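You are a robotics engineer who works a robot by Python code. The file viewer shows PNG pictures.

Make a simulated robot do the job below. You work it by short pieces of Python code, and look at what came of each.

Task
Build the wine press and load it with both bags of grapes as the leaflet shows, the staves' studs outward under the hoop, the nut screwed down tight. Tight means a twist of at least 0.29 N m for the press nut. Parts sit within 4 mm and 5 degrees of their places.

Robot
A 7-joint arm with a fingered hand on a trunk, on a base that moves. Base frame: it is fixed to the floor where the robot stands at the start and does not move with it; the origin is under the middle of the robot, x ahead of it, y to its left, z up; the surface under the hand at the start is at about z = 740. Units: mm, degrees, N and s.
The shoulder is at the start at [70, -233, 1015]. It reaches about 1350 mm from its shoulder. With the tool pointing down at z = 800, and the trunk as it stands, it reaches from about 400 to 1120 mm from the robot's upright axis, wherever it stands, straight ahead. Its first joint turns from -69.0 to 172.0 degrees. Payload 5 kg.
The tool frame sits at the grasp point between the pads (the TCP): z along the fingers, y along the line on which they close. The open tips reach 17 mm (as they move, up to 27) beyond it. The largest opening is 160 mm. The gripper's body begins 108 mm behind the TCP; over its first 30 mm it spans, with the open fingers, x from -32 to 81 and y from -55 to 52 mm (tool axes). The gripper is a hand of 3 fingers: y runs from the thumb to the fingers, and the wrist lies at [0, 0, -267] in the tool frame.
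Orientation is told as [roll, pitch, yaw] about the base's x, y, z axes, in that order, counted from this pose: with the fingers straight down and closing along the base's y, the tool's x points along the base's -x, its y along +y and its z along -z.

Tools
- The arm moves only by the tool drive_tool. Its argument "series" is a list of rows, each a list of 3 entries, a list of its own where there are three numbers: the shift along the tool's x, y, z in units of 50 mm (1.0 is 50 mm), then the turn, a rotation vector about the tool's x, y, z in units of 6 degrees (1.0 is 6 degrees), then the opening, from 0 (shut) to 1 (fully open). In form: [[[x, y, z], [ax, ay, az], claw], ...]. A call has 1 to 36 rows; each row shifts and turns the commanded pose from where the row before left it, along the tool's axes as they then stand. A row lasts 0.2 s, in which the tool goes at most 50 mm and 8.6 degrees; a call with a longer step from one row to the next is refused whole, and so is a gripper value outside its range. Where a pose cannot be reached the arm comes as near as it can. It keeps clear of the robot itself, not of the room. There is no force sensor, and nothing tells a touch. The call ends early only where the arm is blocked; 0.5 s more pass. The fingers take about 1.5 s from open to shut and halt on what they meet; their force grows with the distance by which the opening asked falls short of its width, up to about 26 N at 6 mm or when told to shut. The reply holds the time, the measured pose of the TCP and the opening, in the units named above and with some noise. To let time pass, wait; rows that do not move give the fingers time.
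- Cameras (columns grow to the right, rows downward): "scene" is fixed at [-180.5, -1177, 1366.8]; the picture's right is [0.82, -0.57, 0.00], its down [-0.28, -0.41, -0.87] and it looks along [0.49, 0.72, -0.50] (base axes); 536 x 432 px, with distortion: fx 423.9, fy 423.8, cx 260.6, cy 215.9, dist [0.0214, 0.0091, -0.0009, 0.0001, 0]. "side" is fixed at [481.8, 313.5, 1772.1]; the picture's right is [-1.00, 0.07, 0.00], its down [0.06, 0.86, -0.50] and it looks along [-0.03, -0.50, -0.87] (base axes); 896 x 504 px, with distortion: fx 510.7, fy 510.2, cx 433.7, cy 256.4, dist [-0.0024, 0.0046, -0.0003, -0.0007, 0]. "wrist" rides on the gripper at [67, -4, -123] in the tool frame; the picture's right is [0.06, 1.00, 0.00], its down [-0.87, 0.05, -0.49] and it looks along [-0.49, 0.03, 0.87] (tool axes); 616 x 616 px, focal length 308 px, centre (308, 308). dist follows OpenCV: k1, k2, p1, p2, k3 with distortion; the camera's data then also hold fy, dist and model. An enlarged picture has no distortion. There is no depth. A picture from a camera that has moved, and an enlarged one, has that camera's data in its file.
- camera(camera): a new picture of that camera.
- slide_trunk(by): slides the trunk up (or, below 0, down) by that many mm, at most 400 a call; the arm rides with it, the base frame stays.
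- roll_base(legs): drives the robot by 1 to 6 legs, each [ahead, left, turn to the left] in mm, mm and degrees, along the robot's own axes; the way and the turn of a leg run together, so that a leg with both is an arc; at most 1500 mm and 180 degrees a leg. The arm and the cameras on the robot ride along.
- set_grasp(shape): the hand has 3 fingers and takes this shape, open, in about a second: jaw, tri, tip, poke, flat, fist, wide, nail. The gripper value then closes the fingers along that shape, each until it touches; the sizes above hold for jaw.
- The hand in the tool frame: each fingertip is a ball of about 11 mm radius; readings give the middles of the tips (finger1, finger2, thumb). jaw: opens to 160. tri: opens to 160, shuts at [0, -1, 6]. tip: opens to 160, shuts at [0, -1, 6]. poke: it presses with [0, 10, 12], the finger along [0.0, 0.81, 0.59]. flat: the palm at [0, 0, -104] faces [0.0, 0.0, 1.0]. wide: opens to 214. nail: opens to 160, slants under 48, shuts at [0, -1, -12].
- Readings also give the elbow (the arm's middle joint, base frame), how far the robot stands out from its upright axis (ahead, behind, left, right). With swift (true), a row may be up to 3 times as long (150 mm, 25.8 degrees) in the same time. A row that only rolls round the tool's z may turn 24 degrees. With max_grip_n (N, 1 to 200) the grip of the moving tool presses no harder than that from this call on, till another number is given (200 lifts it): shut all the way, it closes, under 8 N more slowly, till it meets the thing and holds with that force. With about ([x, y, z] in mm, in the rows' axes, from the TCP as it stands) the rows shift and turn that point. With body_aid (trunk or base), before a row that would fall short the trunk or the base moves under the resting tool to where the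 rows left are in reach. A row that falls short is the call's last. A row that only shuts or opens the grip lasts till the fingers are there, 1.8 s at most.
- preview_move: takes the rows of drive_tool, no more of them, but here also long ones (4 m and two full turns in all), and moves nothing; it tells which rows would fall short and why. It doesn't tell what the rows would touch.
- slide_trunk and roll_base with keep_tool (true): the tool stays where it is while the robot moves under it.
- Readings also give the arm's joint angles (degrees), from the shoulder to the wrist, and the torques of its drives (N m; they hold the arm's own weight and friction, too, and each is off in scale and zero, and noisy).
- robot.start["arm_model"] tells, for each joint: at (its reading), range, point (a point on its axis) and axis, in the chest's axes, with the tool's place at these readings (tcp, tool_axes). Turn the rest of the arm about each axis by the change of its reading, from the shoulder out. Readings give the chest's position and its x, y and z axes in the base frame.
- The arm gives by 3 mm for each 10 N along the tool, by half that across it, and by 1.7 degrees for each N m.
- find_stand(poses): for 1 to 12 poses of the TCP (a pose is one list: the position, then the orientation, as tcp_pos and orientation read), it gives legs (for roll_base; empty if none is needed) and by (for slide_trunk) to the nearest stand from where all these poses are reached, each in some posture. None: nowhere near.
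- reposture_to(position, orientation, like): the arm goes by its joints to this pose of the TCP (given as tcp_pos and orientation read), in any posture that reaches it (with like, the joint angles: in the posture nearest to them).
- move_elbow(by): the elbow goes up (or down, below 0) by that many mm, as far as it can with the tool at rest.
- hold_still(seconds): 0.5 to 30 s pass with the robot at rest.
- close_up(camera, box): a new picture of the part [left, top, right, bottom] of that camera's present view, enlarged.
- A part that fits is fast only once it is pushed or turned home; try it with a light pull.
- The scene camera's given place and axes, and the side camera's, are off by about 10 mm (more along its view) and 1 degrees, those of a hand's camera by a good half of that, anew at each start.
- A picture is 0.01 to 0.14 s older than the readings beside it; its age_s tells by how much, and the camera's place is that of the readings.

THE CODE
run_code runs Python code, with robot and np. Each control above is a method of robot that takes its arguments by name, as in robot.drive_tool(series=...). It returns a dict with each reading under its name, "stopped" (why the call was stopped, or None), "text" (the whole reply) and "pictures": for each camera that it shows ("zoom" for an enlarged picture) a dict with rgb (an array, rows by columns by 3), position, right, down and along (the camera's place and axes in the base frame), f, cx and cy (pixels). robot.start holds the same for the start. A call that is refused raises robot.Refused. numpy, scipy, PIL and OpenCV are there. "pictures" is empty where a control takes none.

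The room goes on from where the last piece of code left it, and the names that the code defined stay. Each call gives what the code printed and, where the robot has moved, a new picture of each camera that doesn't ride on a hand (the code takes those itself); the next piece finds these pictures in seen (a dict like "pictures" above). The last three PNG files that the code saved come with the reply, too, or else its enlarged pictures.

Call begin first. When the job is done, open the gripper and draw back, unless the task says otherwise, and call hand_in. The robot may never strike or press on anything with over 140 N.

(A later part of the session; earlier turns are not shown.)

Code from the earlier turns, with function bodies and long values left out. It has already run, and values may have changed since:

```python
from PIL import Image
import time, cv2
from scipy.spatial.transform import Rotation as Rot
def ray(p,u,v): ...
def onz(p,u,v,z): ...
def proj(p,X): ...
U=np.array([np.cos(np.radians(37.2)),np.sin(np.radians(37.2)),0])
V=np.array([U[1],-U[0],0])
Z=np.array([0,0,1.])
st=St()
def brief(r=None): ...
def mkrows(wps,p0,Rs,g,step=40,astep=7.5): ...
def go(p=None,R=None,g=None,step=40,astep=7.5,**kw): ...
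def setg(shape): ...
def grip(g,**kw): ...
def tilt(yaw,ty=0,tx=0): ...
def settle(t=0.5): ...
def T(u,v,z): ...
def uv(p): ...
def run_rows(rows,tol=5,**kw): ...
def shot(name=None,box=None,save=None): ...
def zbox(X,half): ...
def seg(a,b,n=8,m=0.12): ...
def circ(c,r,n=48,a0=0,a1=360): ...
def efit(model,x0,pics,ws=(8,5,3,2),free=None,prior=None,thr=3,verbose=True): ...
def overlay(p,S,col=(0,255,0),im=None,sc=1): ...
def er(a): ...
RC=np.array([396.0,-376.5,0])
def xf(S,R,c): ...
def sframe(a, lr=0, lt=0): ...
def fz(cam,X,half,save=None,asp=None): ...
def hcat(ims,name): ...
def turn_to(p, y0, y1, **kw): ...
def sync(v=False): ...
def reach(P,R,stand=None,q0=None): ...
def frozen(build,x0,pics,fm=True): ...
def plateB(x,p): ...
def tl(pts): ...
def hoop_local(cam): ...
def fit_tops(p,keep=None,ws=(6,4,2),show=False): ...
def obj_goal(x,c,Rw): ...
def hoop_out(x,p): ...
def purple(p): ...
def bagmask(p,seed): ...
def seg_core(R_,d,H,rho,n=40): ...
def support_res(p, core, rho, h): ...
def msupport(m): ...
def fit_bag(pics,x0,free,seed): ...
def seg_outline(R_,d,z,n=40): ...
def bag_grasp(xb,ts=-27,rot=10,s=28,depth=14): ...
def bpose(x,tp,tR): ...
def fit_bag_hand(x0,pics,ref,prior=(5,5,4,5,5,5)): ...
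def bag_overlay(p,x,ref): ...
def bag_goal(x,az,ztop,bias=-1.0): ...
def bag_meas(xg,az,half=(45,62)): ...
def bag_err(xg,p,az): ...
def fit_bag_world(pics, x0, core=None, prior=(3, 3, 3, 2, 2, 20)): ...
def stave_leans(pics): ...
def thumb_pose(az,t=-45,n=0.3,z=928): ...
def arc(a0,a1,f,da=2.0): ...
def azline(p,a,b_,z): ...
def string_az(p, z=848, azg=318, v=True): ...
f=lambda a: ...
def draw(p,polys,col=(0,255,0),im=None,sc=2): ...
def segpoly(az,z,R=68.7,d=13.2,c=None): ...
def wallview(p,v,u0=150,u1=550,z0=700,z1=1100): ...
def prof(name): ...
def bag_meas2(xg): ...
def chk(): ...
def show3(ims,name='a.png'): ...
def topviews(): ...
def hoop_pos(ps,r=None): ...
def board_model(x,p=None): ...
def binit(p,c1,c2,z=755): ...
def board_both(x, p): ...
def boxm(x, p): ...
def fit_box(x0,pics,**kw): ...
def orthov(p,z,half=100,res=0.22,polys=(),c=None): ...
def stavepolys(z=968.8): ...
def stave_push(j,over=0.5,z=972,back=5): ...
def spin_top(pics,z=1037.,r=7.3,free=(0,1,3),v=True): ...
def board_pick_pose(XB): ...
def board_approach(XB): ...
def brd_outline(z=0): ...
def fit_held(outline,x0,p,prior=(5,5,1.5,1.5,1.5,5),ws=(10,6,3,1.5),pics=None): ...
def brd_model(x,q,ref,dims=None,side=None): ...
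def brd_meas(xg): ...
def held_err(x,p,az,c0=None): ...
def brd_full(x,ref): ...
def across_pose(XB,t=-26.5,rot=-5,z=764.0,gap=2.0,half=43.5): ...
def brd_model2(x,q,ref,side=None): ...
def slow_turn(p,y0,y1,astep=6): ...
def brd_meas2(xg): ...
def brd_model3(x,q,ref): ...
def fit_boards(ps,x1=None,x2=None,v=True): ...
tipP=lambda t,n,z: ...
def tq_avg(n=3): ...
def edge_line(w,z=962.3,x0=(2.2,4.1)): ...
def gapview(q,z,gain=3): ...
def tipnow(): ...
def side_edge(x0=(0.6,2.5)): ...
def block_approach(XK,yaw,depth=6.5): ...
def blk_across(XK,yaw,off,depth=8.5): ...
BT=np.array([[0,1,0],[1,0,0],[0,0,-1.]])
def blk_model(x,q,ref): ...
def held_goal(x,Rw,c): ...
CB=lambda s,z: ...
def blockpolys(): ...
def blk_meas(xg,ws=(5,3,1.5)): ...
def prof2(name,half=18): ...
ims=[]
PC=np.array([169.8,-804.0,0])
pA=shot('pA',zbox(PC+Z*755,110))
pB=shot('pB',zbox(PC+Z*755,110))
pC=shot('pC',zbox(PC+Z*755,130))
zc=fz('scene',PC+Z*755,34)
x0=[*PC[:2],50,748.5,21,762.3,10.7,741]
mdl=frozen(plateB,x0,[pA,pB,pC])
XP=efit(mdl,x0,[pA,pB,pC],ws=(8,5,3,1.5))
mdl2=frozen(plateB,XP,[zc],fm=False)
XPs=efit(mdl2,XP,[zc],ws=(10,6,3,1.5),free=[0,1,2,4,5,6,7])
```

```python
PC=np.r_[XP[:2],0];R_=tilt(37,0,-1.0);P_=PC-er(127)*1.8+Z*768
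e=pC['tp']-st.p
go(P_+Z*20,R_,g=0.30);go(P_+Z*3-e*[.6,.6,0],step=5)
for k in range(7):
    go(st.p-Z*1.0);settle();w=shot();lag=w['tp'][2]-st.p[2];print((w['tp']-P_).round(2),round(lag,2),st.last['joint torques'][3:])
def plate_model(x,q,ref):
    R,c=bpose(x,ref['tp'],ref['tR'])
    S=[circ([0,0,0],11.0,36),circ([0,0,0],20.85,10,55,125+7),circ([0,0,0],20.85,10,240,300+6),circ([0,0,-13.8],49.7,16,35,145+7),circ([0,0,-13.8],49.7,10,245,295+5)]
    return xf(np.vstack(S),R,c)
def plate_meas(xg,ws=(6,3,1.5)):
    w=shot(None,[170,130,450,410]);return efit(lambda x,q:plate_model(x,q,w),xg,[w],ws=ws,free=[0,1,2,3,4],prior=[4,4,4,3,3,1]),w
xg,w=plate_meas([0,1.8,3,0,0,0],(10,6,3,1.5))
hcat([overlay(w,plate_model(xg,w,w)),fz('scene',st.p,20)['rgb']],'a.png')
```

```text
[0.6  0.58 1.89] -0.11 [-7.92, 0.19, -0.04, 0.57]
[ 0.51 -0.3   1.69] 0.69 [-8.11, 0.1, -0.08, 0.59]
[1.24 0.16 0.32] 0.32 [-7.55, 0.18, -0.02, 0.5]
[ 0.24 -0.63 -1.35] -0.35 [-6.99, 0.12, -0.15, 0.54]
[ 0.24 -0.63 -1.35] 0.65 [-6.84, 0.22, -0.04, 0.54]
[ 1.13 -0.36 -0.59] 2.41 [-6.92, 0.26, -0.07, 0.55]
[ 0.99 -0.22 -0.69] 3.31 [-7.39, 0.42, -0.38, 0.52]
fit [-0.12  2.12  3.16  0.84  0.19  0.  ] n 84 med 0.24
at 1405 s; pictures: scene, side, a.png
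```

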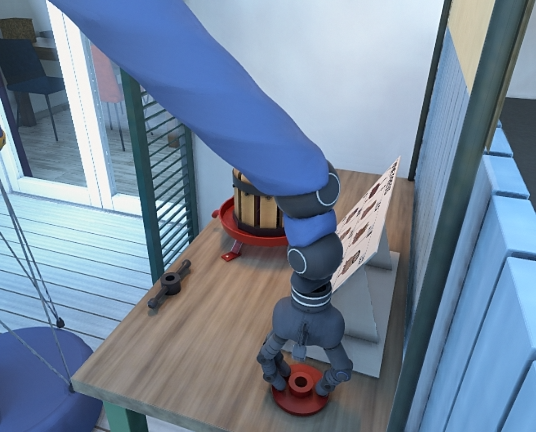

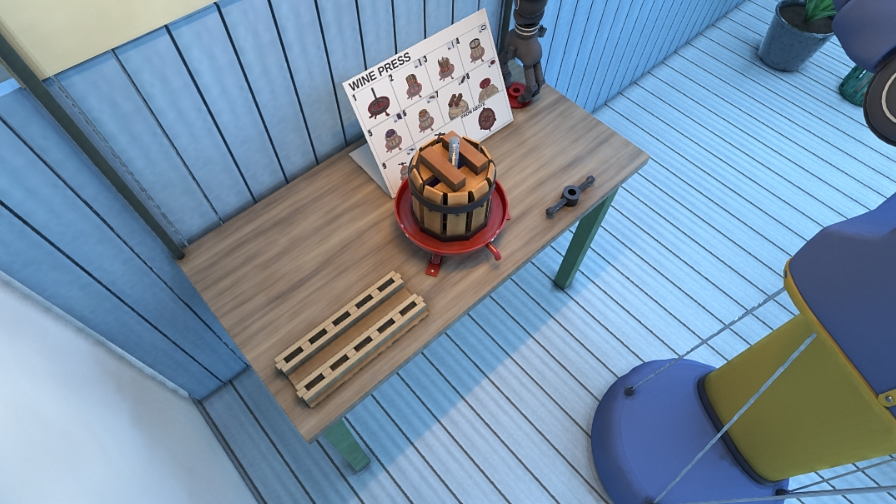

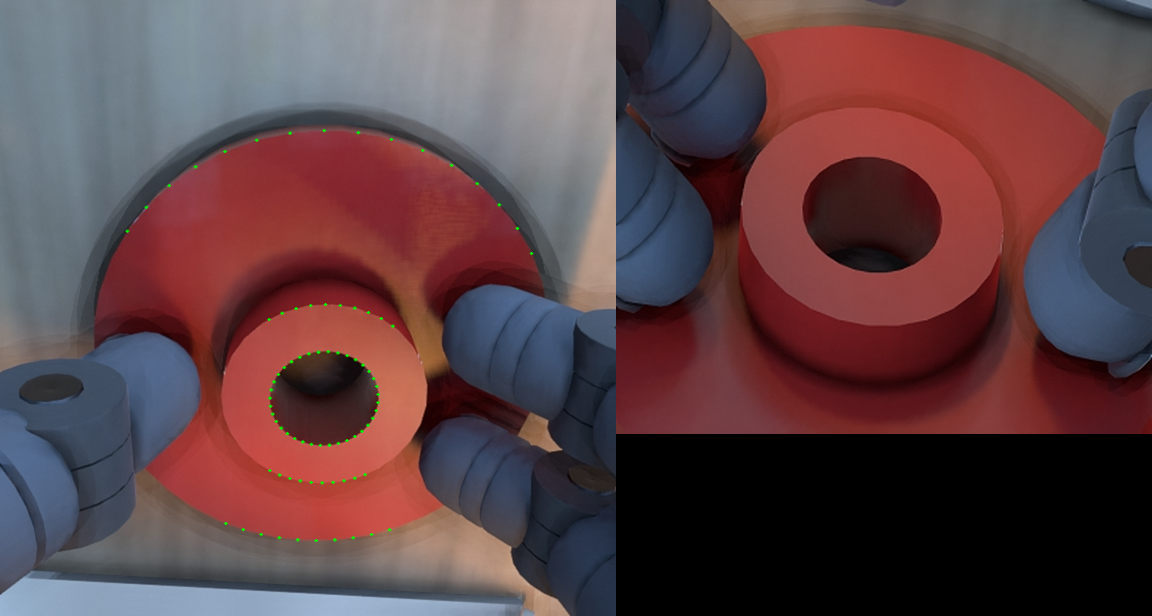

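```python
go(st.p+Z*1.2);grip(0.0,max_grip_n=22);settle(1.0);print(st.last['fingertips']);xg,wa=plate_meas(xg);t0=np.array(st.last['joint torques'])
go(st.p+Z*4,step=2);go(st.p+Z*6,step=3);settle();print(st.last['fingertips'],np.array(st.last['joint torques'])-t0);xg,w=plate_meas(xg)
p0=st.p.copy()
for k in range(3):
    if st.last['opening']<25: break
    rows,_,_=mkrows([(p0-V*20+Z*4,st.R),(p0-V*20-U*15,st.R),(p0+Z*4,st.R),(p0,st.R)],st.p,st.R,st.g,8,5);run_rows(rows);settle();print(st.last['t'],st.last['fingertips']);xg,w=plate_meas(xg)
hcat([wa['rgb'],overlay(w,plate_model(xg,w,w)),fz('scene',st.p,30)['rgb']],'a.png')
```

```text
[[15.8, 24.8, 5.8], [-15.5, 25.1, 6.0], [-0.1, -27.2, 4.3]]
fit [-0.11  2.7   2.99  0.87  0.2   0.  ] n 84 med 0.21
[[15.8, 24.8, 5.8], [-15.5, 25.1, 6.0], [-0.1, -27.2, 4.3]] [ 0.4   5.28  1.88 -1.9   0.34 -0.5   0.04]
fit [-0.2   2.78  3.34  1.08  0.04  0.  ] n 87 med 0.09
1412.5 [[15.8, 24.8, 5.8], [-15.5, 25.1, 6.0], [-0.1, -27.2, 4.3]]
fit [-0.21  2.78  3.38  1.07 -0.01  0.  ] n 87 med 0.13
1415.4 [[15.8, 24.8, 5.8], [-15.5, 25.1, 6.0], [-0.1, -27.2, 4.3]]
fit [-0.22  2.78  3.41  1.1  -0.02  0.  ] n 87 med 0.12
1418.3 [[15.8, 24.8, 5.8], [-15.5, 25.1, 6.0], [-0.1, -27.2, 4.3]]
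fit [-0.21  2.77  3.38  1.15 -0.02  0.  ] n 87 med 0.08
at 1418 s; pictures: scene, side, a.png
```

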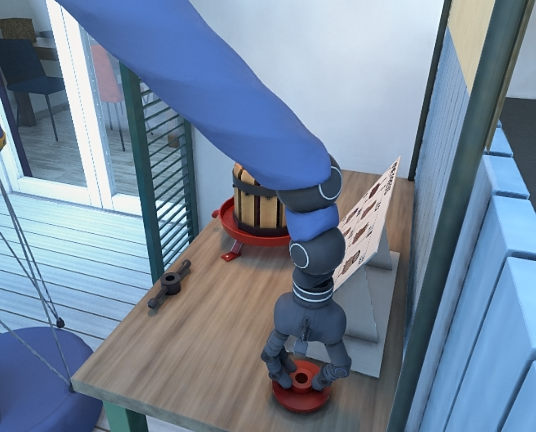

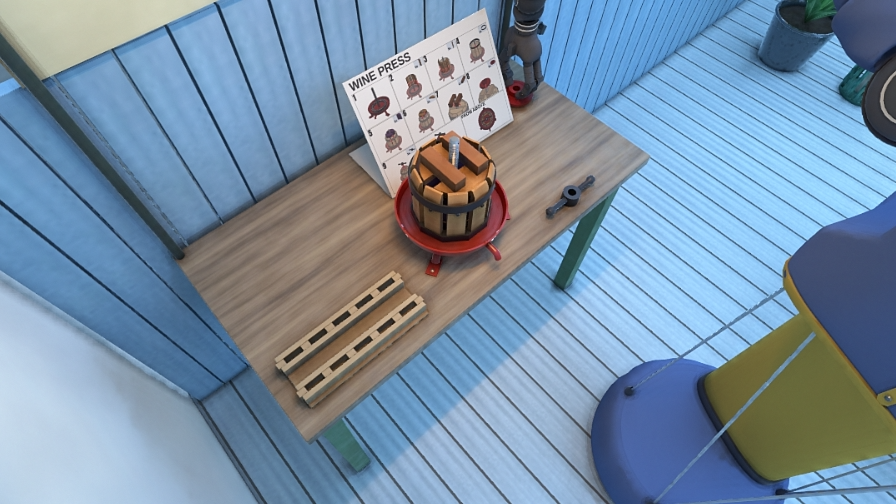

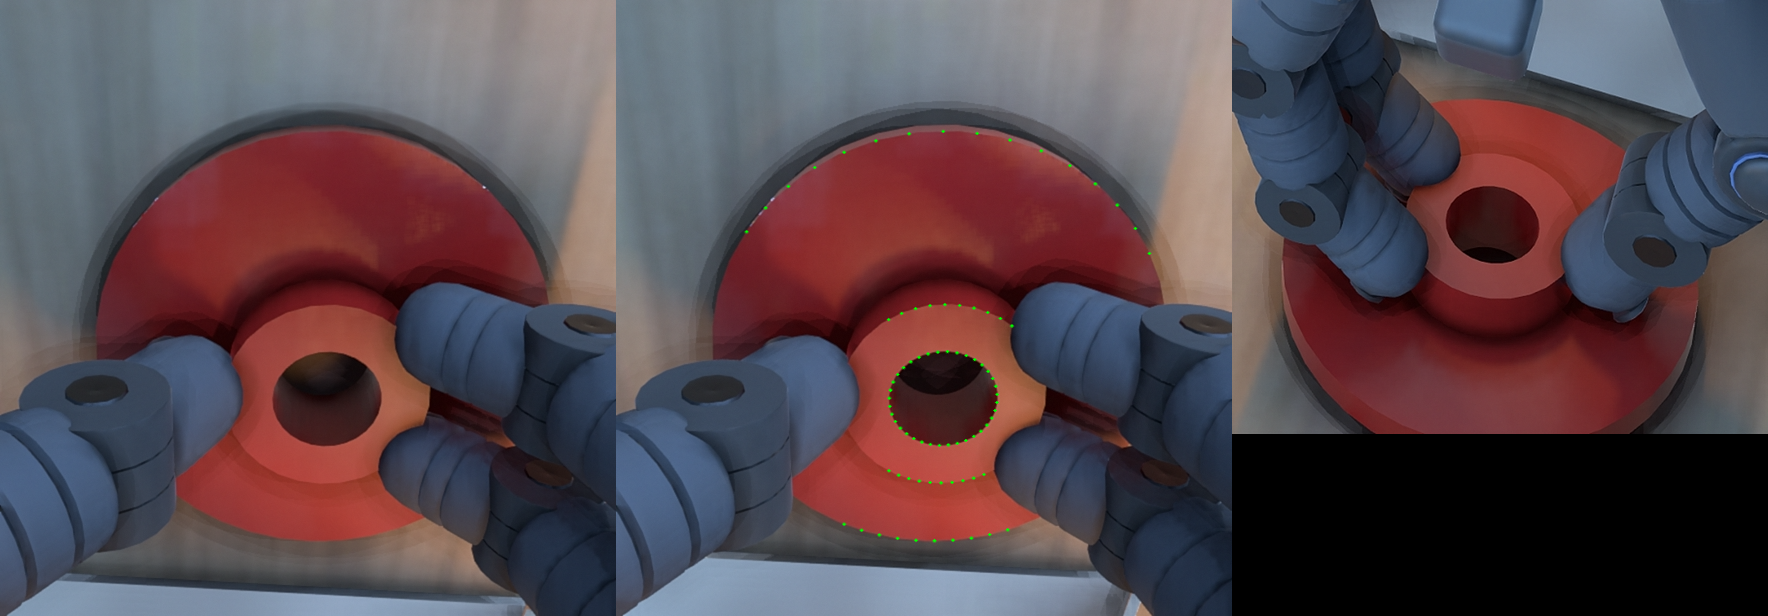

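```python
go(T(-350,620,790),step=20);go(T(-170,560,800),step=25);assert st.last['opening']>25
xg,w=plate_meas(xg)
go(T(-150,545,1090),step=25);assert st.last['opening']>25
def level_goal(x,yaw,c):
    Rrel=Rot.from_rotvec(np.radians(x[3:6])).as_matrix()@BT;R=sframe(yaw+180)@Rrel.T;return np.array(c)-R@x[:3],R
Pg,Rg=level_goal(xg,37,RC+Z*1085);print(np.degrees(Rot.from_matrix(st.R.T@Rg).as_rotvec()))
go(Pg,Rg,step=25);settle();sync()
Pg,Rg=level_goal(xg,37,RC+Z*1078);go(Pg,Rg);Pg,Rg=level_goal(xg,37,RC+Z*1067);go(Pg,Rg,step=6);settle();xg,w=plate_meas(xg);print(held_err(xg,w,127.05))
c1=fz('side',RC+Z*1040,22);c2=fz('scene',RC+Z*1040,26)
def plate_full(x,ref):
    R,c=bpose(x,ref['tp'],ref['tR']);return xf(np.vstack([circ([0,0,0],11,24),circ([0,0,0],20.85,36),circ([0,0,-13.8],49.7,60),circ([0,0,-21.8],49.7,60)]),R,c)
SP=circ(RC+Z*1039.5,7.1,24)
show3([overlay(q,SP,(255,255,0),overlay(q,plate_full(xg,w))) for q in (w,c1,c2)])
```

```text
fit [-0.26  2.74  3.5   1.09  0.13  0.  ] n 87 med 0.25
[-0.09 -0.13 -0.  ]
fit [-0.33  2.65  3.74  0.81  0.08  0.  ] n 87 med 0.25
(array([  -0.26,   -0.19, 1068.08]), array([ 0.42, -0.16, 89.94]))
at 1430 s; pictures: scene, side, a.png, b.png
```

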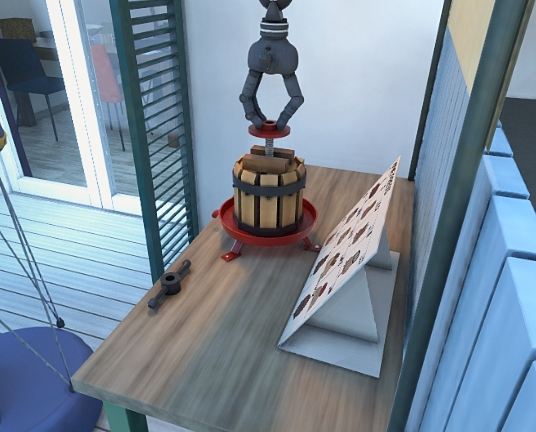

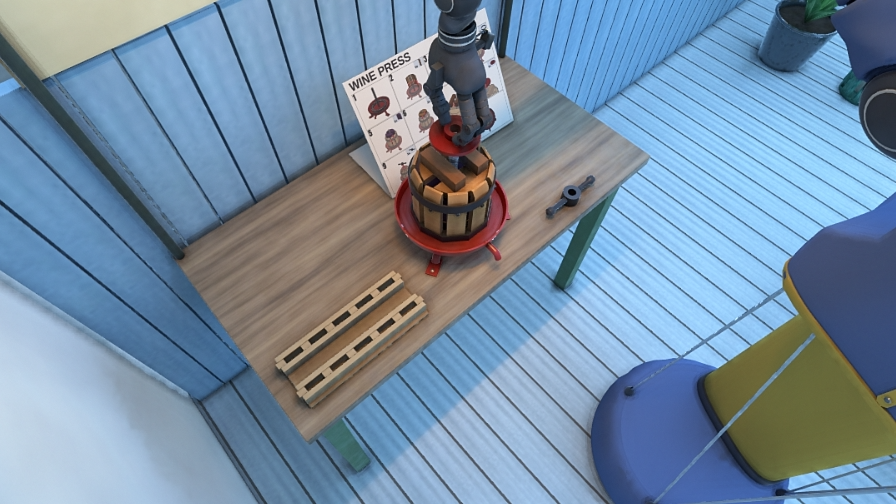

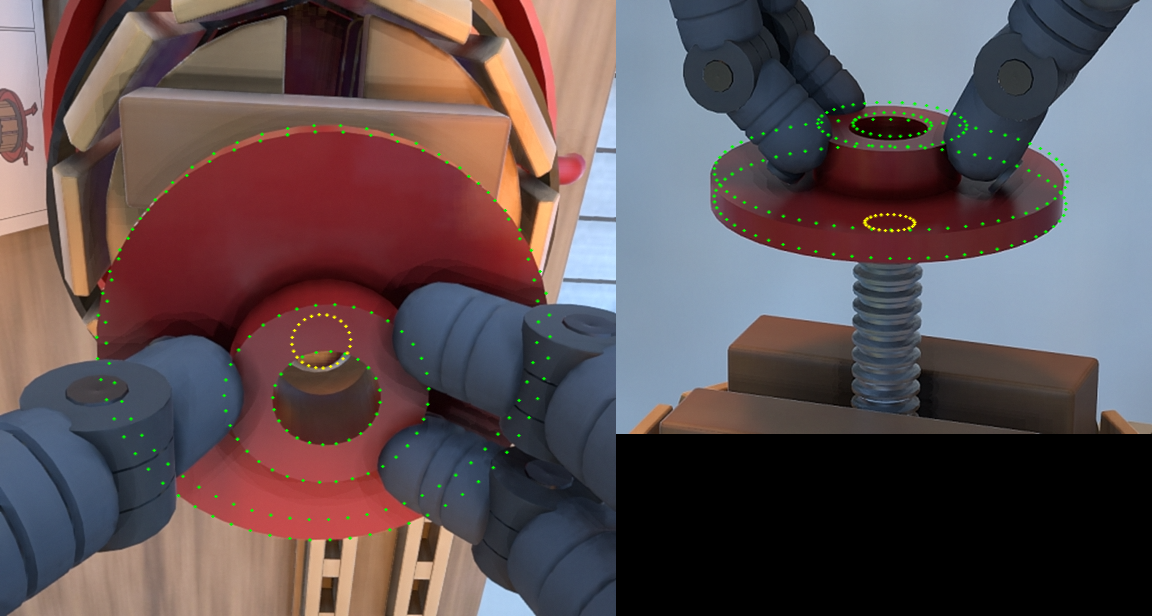

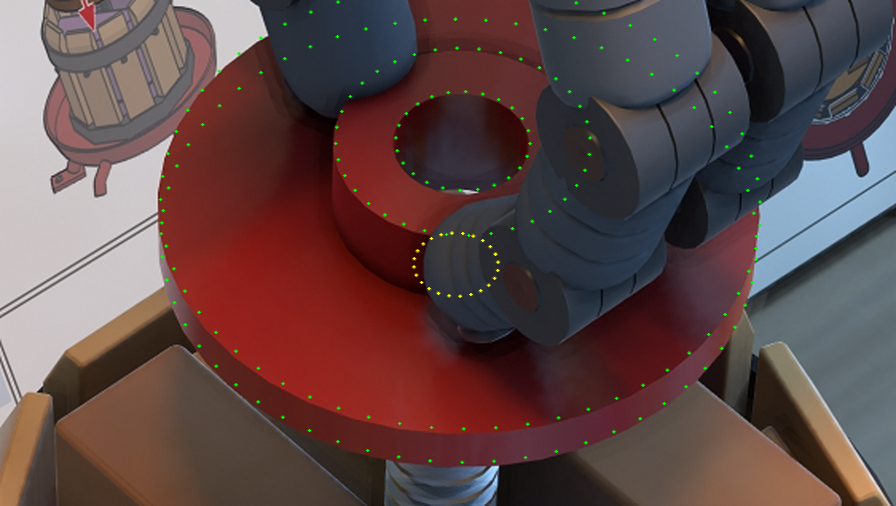

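```python
def step_down(dz,step=3):
    go(st.p-Z*dz,step=step);settle();w=shot();e=w['tp']-st.p;print(round(w['tp'][2],1),'lag',uv(e).round(1),st.last['joint torques'][1:],st.last['opening']);return e[2]
for dz in (5,3,3,3,5,8,10,10):
    if step_down(dz)>2.5: break
xg,w=plate_meas(xg);print(held_err(xg,w,127.05))
c2=fz('scene',RC+Z*1015,28)
hcat([w['rgb'],c2['rgb']],'a.png')
```

```text
1066.3 lag [-1.7 -0.9  0.8] [37.22, 15.33, -9.05, 0.21, 0.04, 0.61] 30.1
1063.8 lag [-1.2 -1.8  1.3] [37.11, 15.54, -9.17, 0.16, 0.0, 0.55] 30.1
1059.4 lag [-1.2 -1.3 -0.1] [37.46, 15.66, -8.71, 0.16, -0.05, 0.51] 30.1
1056.9 lag [-0.3 -0.9  0.5] [37.36, 15.65, -8.57, 0.29, -0.01, 0.55] 30.1
1052.4 lag [-0.7 -0.4  0.9] [37.02, 15.85, -8.46, 0.15, 0.0, 0.6] 30.1
1044.3 lag [-0.6 -1.3  0.9] [36.75, 15.53, -8.31, 0.23, -0.03, 0.59] 30.1
1034.3 lag [-1.  -0.8  0.8] [36.86, 15.23, -7.74, 0.19, 0.11, 0.52] 30.1
1024.5 lag [-0.4 -0.8  1.1] [36.71, 15.27, -7.42, 0.21, -0.07, 0.53] 30.1
fit [-0.37  2.79  3.91  1.19  0.07  0.  ] n 69 med 0.24
(array([  -0.26,    0.89, 1020.68]), array([ 0.13,  0.08, 89.91]))
at 1441 s; pictures: scene, side, a.png
```

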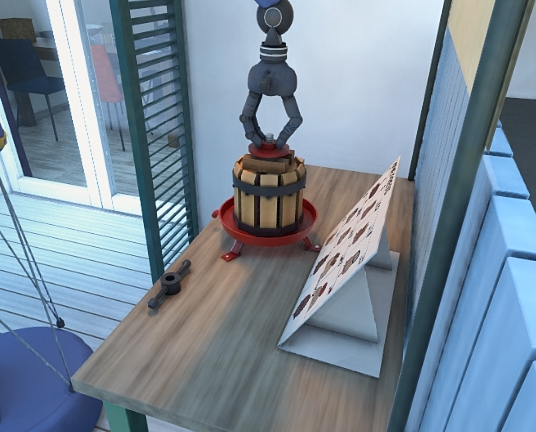

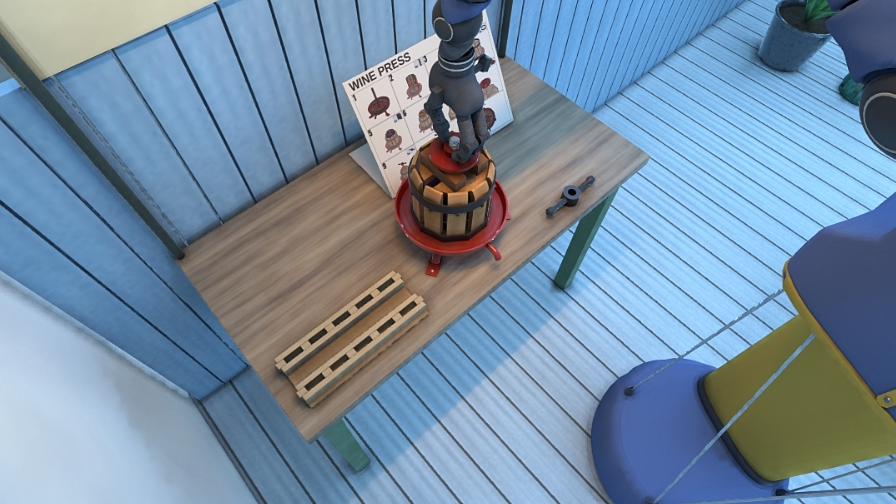

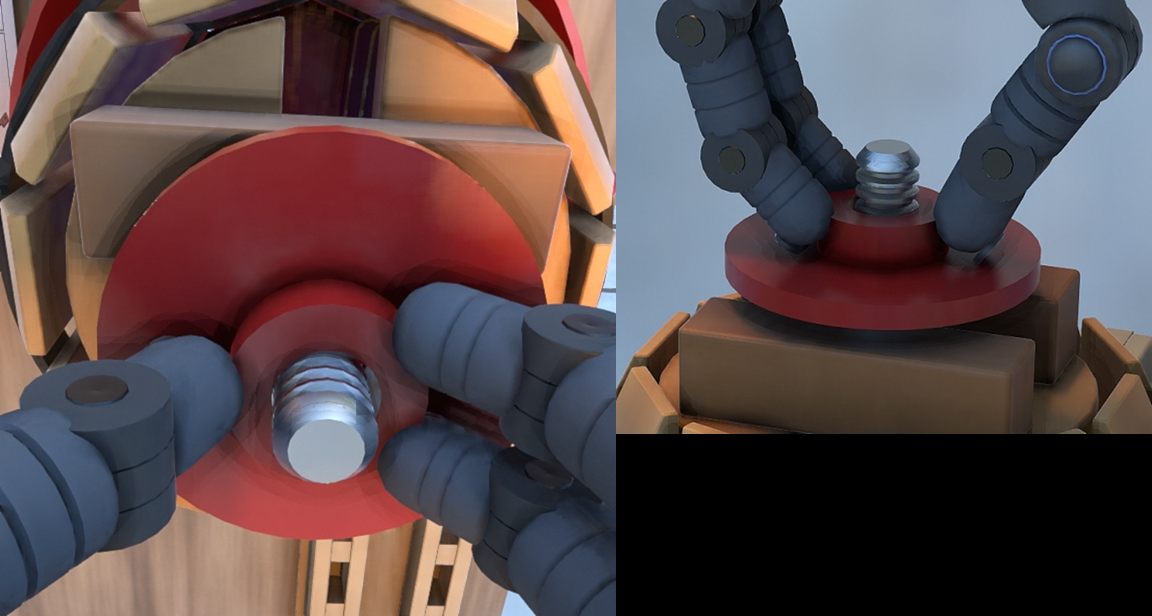

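```python
go(st.p+V*0.6)
for dz in (6,2.5,1.2):
    if step_down(dz)>2.2: break
grip(0.42);settle(1.0);w=shot(None,[170,130,450,410]);x2=efit(lambda x,q:plate_model(x,q,w),xg,[w],ws=(6,3,1.5),free=[0,1,2,3,4],prior=[4,4,4,3,3,1]);print(held_err(x2,w,127.05))
go(st.p+Z*60,step=15);go(np.r_[st.p[:2],1130],tilt(37));settle()
c1=fz('side',RC+Z*990,30);c2=fz('scene',RC+Z*990,34)
sp=fz('scene',RC+Z*1024,9);sp2=fz('side',RC+Z*1024,8)
hcat([c2['rgb'],c1['rgb']],'a.png');hcat([sp['rgb'],sp2['rgb']],'b.png')
```

```text
1018.6 lag [-0.3 -0.8  1.1] [37.22, 15.43, -8.11, 0.16, -0.05, 0.48] 30.1
1016.5 lag [-0.5 -1.4  1.5] [36.51, 15.41, -7.65, 0.18, 0.06, 0.54] 30.1
1015.7 lag [-0.7 -1.3  1.9] [35.44, 13.92, -7.99, 0.33, -0.31, 0.51] 30.1
fit [ 0.01  2.92  2.31  1.85 -0.01  0.  ] n 73 med 0.32
(array([  -1.01,    0.02, 1012.81]), array([-0.46,  0.59, 89.93]))
at 1450 s; pictures: scene, side, a.png, b.png
```

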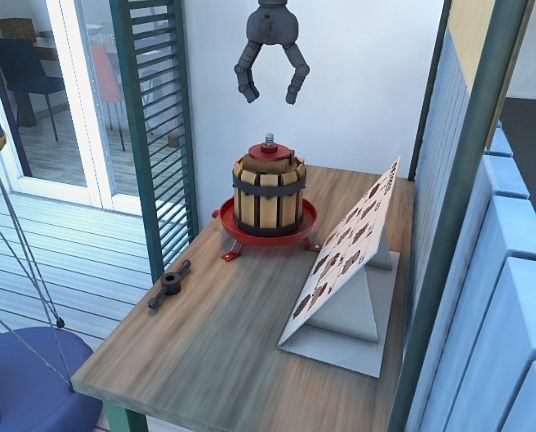

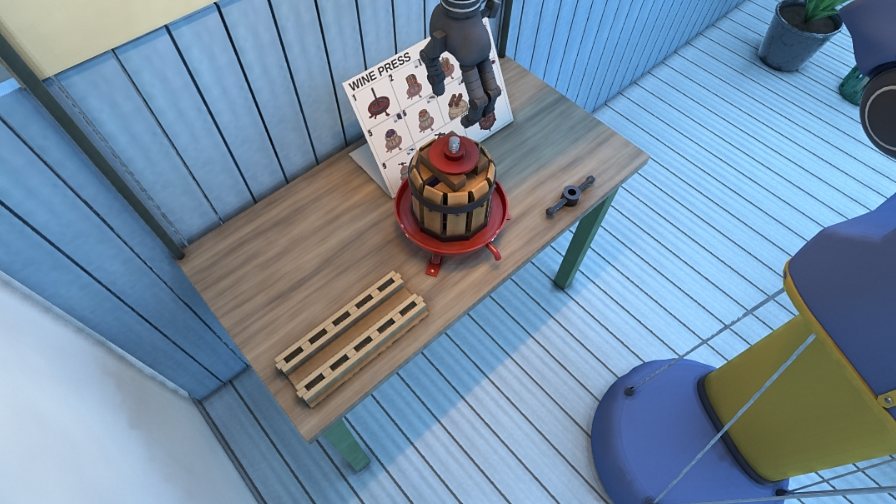

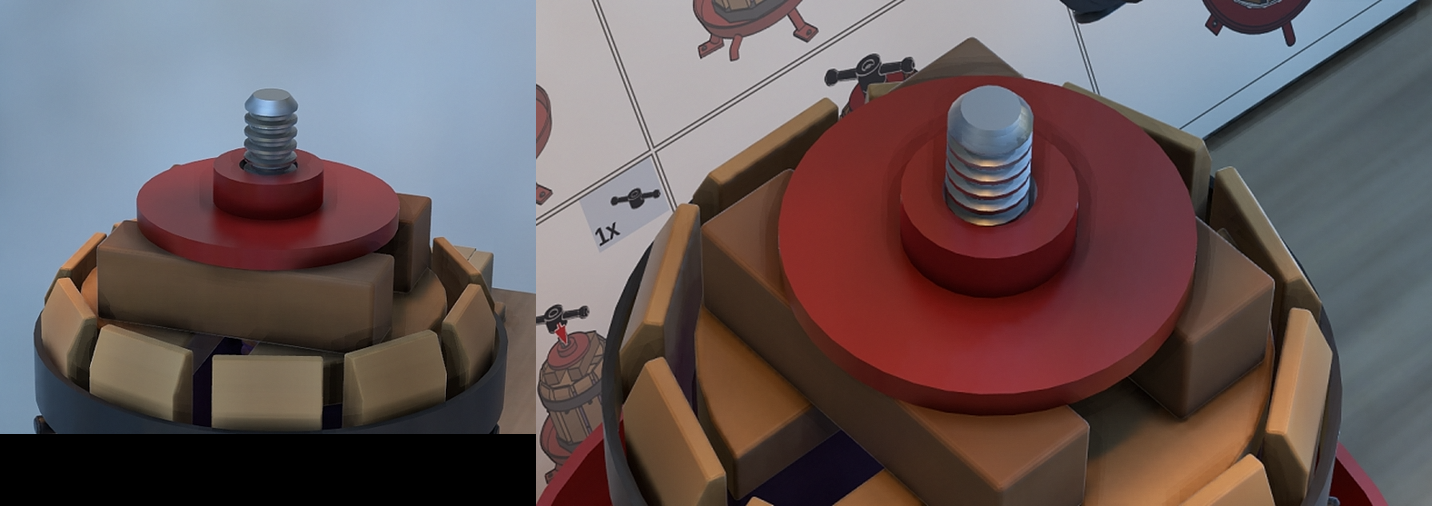

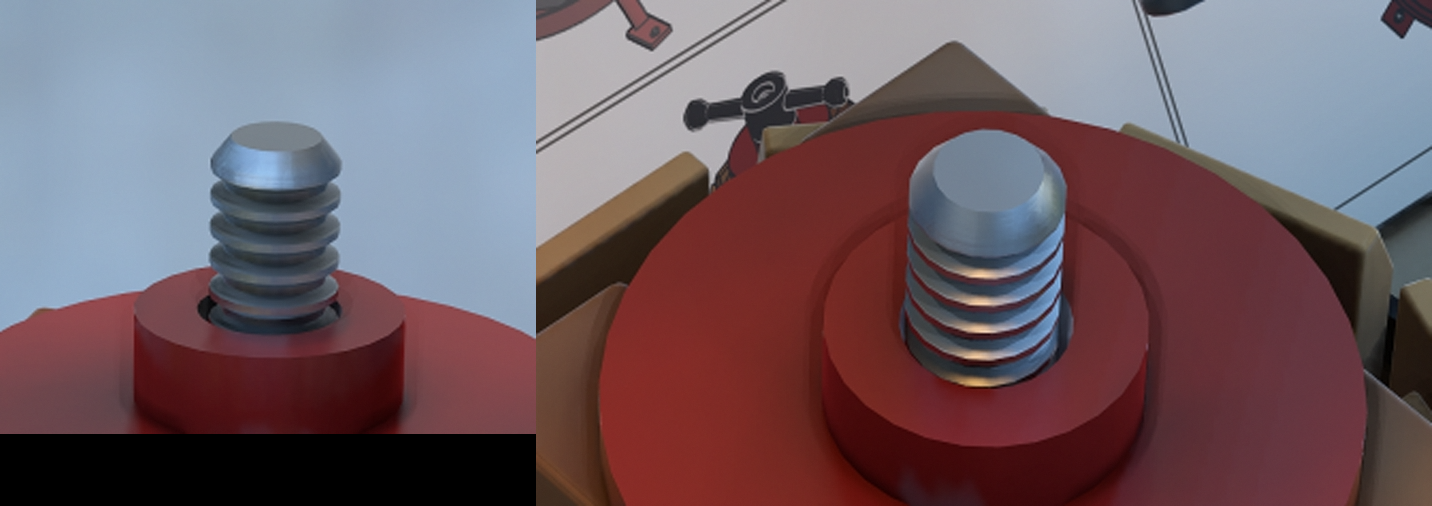

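```python
NC=T(-186.3,397.3,0)
print(reach(NC+Z*768,tilt(37)),reach(NC+Z*900,tilt(37)))
go(T(-186,420,1130));go(NC+Z*880,g=0.42);settle();sync();nA=shot('nA',zbox(NC+Z*760,130));brief()
go(NC+Z*815,step=20);settle();nB=shot('nB',zbox(NC+Z*760,170))
zs=fz('side',NC+Z*760,22);zc=fz('scene',NC+Z*760,32)
hcat([nA['rgb'],nB['rgb']],'a.png');hcat([zc['rgb'],zs['rgb']],'b.png')
```

```text
(array([  9., 107., -62., 132., -37., -17.,   0.]), 12, 4, np.float64(0.0), array([ -58., -658., 1458.])) (array([ 21., 119., -60., 140., -46.,  -7.,   5.]), 4, 4, np.float64(0.0), array([-134., -637., 1556.]))
t 1455.1 pos [  89.1 -429.5  881.3] ori [-0.1  0.  37. ] open 67.7 q [ 33.4 114.7 -67.4 139.9 -54.1  -9.1   4.5] stopped None
at 1457 s; pictures: scene, side, a.png, b.png
```

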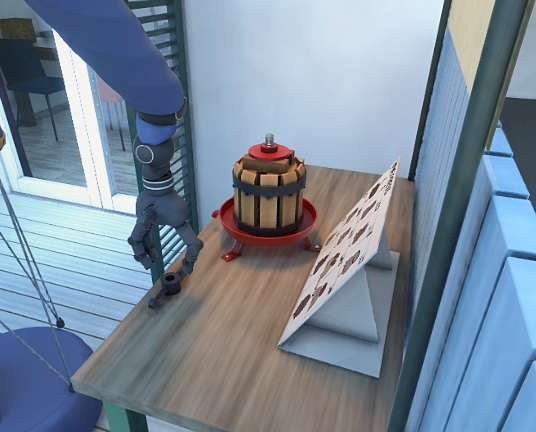

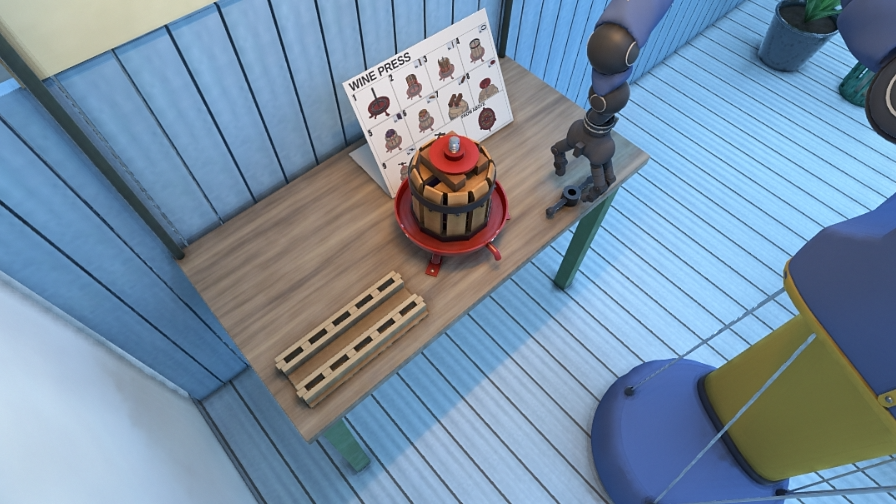

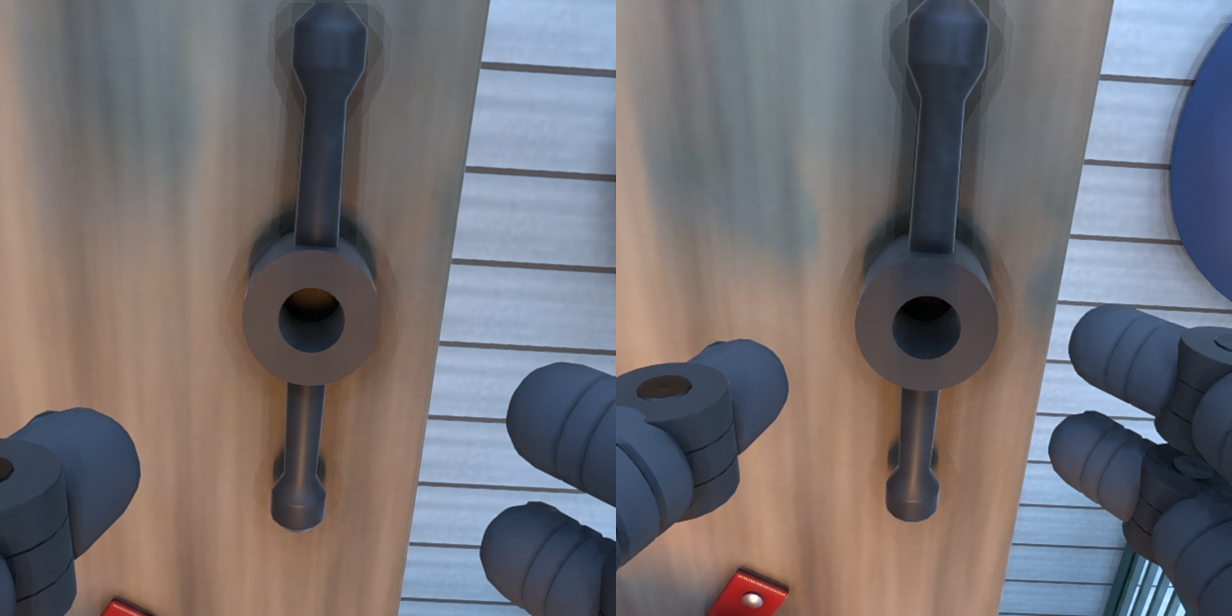

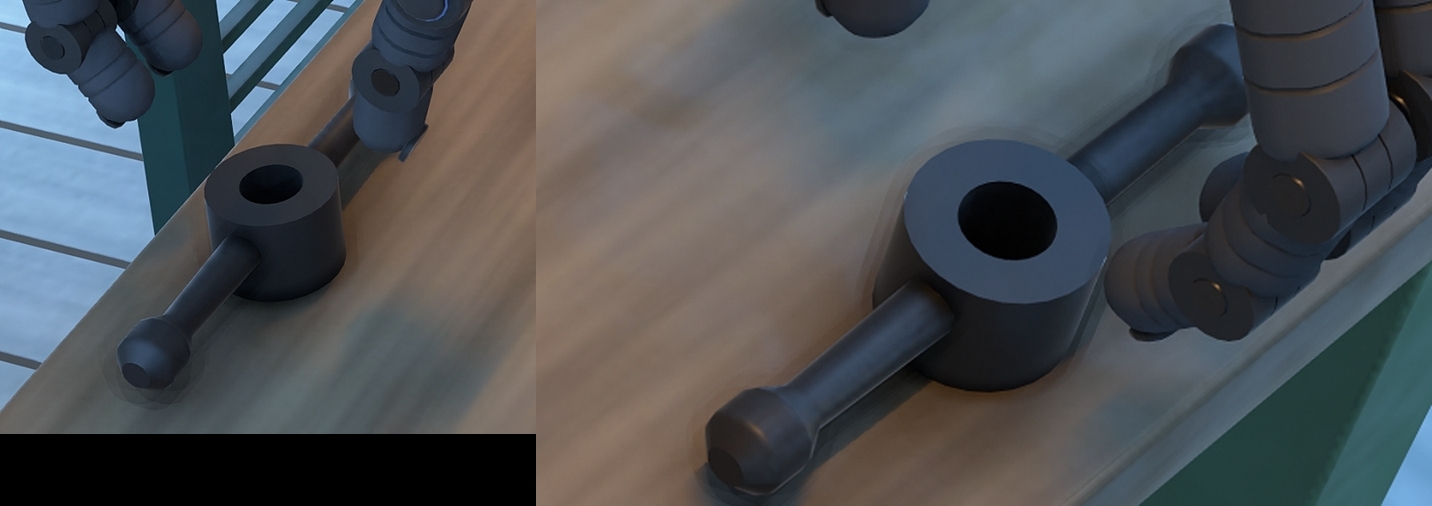

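```python
def nutm(x,p):
    cx,cy,zt,ro,ri,zb,az,zh,rb=x;c=np.array([cx,cy,0]);d=er(az);S=[circ([cx,cy,zt],ro,36),circ([cx,cy,zt],ri,24)]
    for s in (1,-1):
        a=c+Z*zh+d*s*28;b=c+Z*zh+d*s*58;n=np.cross(d,p['position']-a);n/=np.linalg.norm(n)
        if VIS[id(p)][0 if s>0 else 1]: S+=[seg(a+n*rb,b+n*rb,8),seg(a-n*rb,b-n*rb,8)]
    if VIS[id(p)][2]:
        a0=np.degrees(np.arctan2(*(p['position']-c)[[1,0]]))+VIS[id(p)][2];S.append(circ([cx,cy,zb],ro,12,a0-25,a0+25))
    return np.vstack(S)
VIS={id(nA):(1,1,0),id(nB):(1,1,0),id(zs):(1,0,15),id(zc):(0,1,15)}
XU=efit(nutm,[*NC[:2],773.6,21,10,741,37.2,760,7],[nA,nB],ws=(8,5,3,1.5),free=[0,1,2,3,4,6,8])
Xs=efit(nutm,XU,[zs],ws=(10,6,3,1.5),free=[0,1,5,7,8]);Xc=efit(nutm,XU,[zc],ws=(10,6,3,1.5),free=[0,1,5,7,8])
hcat([overlay(zc,nutm(Xc,zc)),overlay(zs,nutm(Xs,zs))],'a.png')
X9=onz(sp2,770-536,100,775);print(uv(X9))
l9=fz('side',X9,7);Image.fromarray(l9['rgb']).save('b.png')
```

```text
fit [  89.37 -430.22  781.22   21.07   10.07  741.     36.53  760.      6.03] n 166 med 0.38
fit [  89.1  -433.14  781.22   21.07   10.07  733.61   36.53  754.64    6.27] n 35 med 0.41
fit [  93.01 -427.66  781.22   21.07   10.07  739.82   36.53  760.93    6.05] n 41 med 0.29
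[-70.98 752.57 775.  ]
at 1457 s; pictures: a.png, b.png
```

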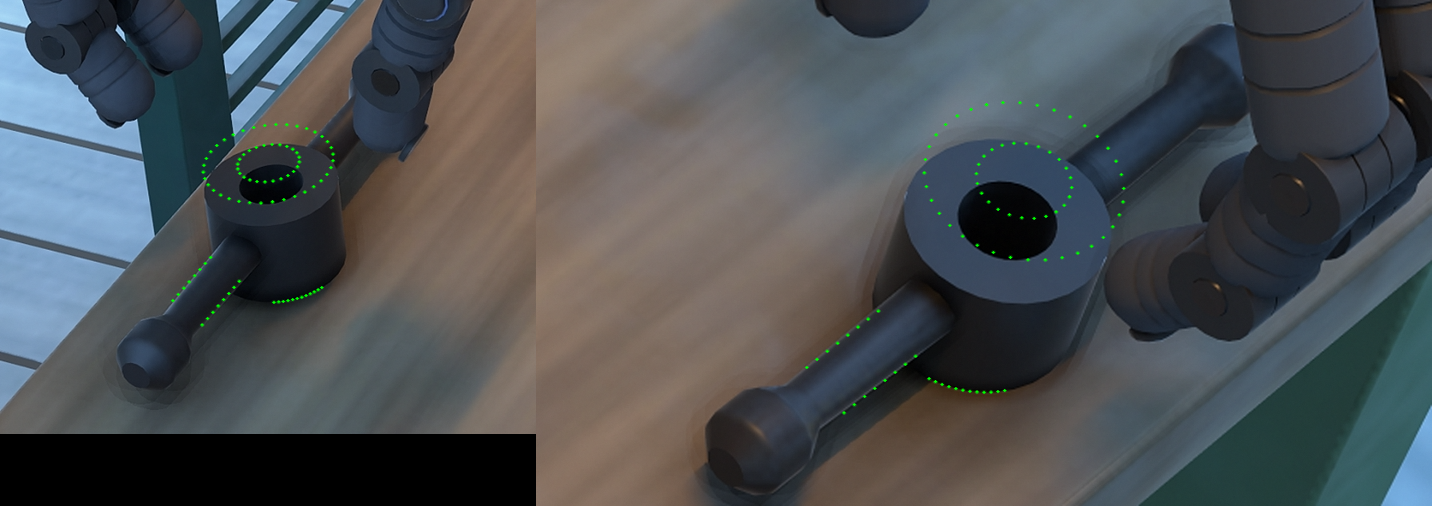

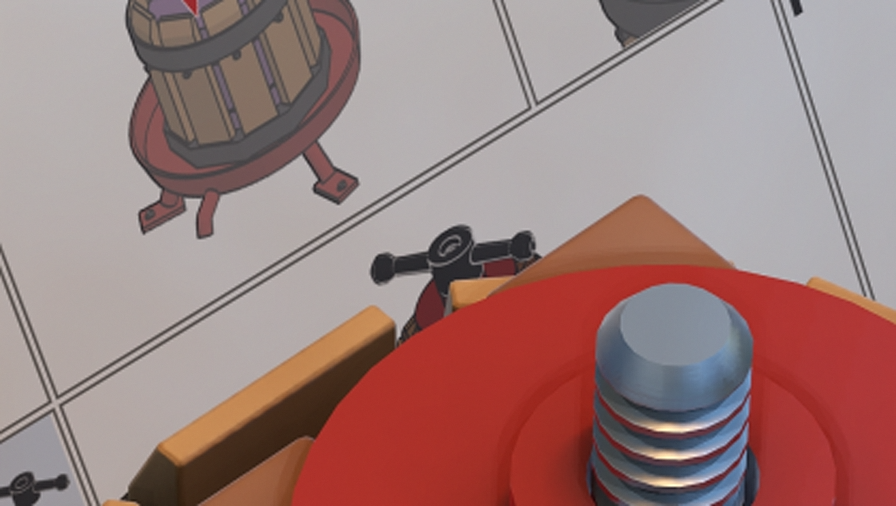

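```python
XU=efit(nutm,[*NC[:2],773.6,21.5,10.2,741,36.5,761,6.1],[nA,nB,zs,zc],ws=(8,5,3,1.5))
Xs=efit(nutm,XU,[zs],ws=(6,3,1.5),free=[0,1,5,7]);Xc=efit(nutm,XU,[zc],ws=(6,3,1.5),free=[0,1,5,7])
hcat([overlay(zc,nutm(Xc,zc)),overlay(zs,nutm(Xs,zs))],'a.png')
go(T(-186,420,1000));turn_to(T(-60,600,1130),37,-53);st.yaw=-53;settle();w=shot()
Image.fromarray(w['rgb'][::-1,::-1]).save('b.png')
```

```text
fit [  91.87 -428.47  773.62   21.92   10.51  741.5    36.57  760.95    6.11] n 316 med 0.55
fit [  91.87 -428.48  773.62   21.92   10.51  741.54   36.57  760.69    6.11] n 88 med 0.22
fit [  92.54 -429.16  773.62   21.92   10.51  741.83   36.57  762.29    6.11] n 87 med 0.25
at 1463 s; pictures: scene, side, a.png, b.png
```

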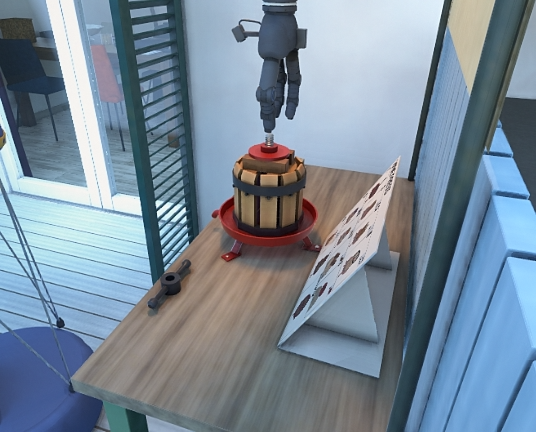

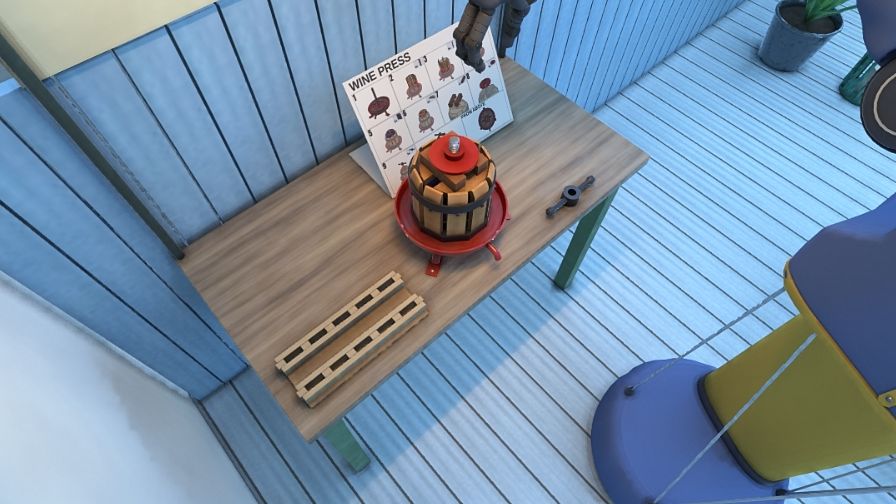

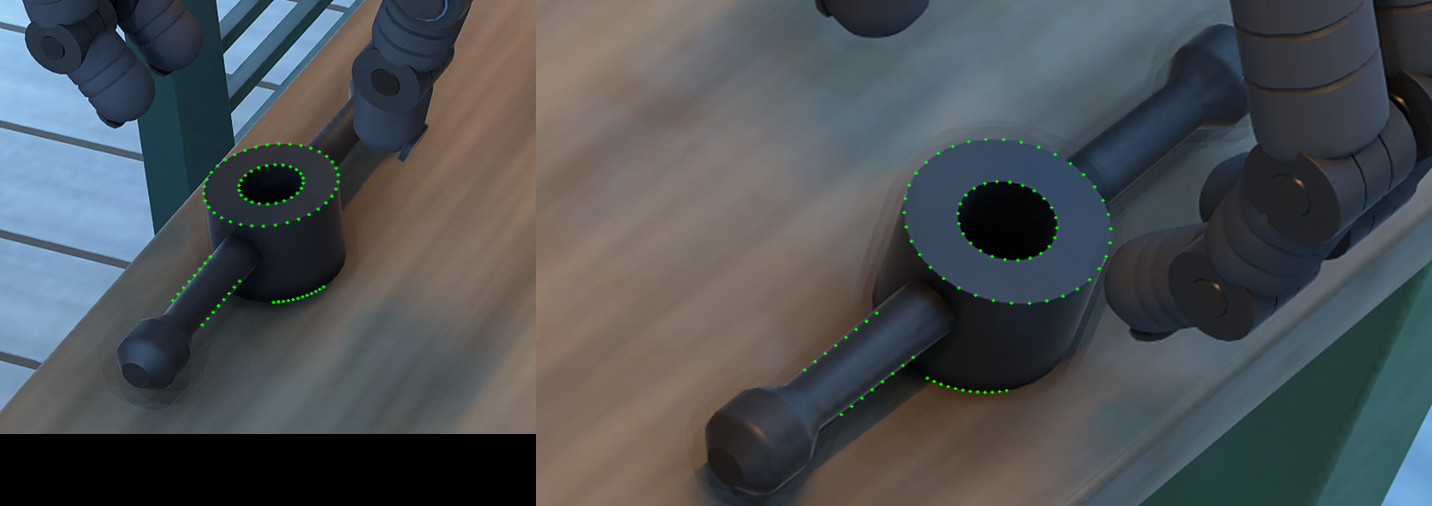

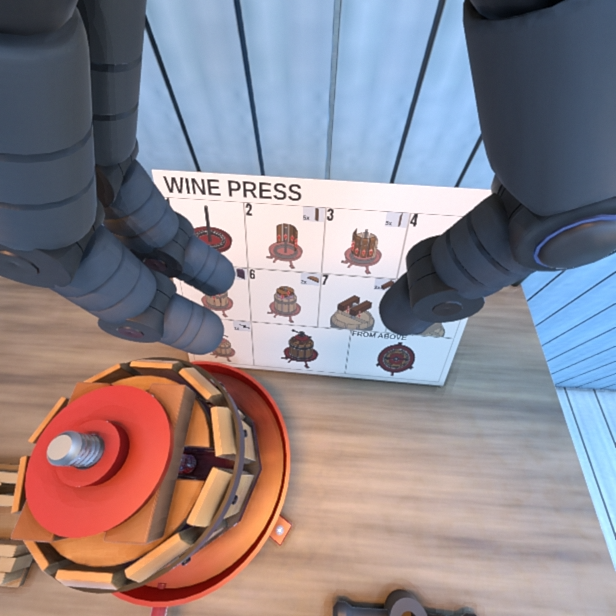

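```python
grip(1.0);go(T(40,640,1100));settle();w=shot()
def lz(X,h): return shot(None,zbox(X,h))['rgb'][::-1,::-1]
w0=shot()
def onleaf(p,u,v):
    o,d=ray(p,u,v);a=T(145,694,741);b=T(139,841,1006);c=T(-275,677,741);n=np.cross(b-a,c-a);return o+d*((a-o)@n)/(d@n)
q=dict(w);Xa=T(-60,708,780);Xb=T(85,713,780)
hcat([lz(Xa,45),lz(Xb,45)],'a.png');Image.fromarray(w0['rgb'][::-1,::-1]).save('b.png')
```

```text
at 1466 s; pictures: scene, side, a.png, b.png
```

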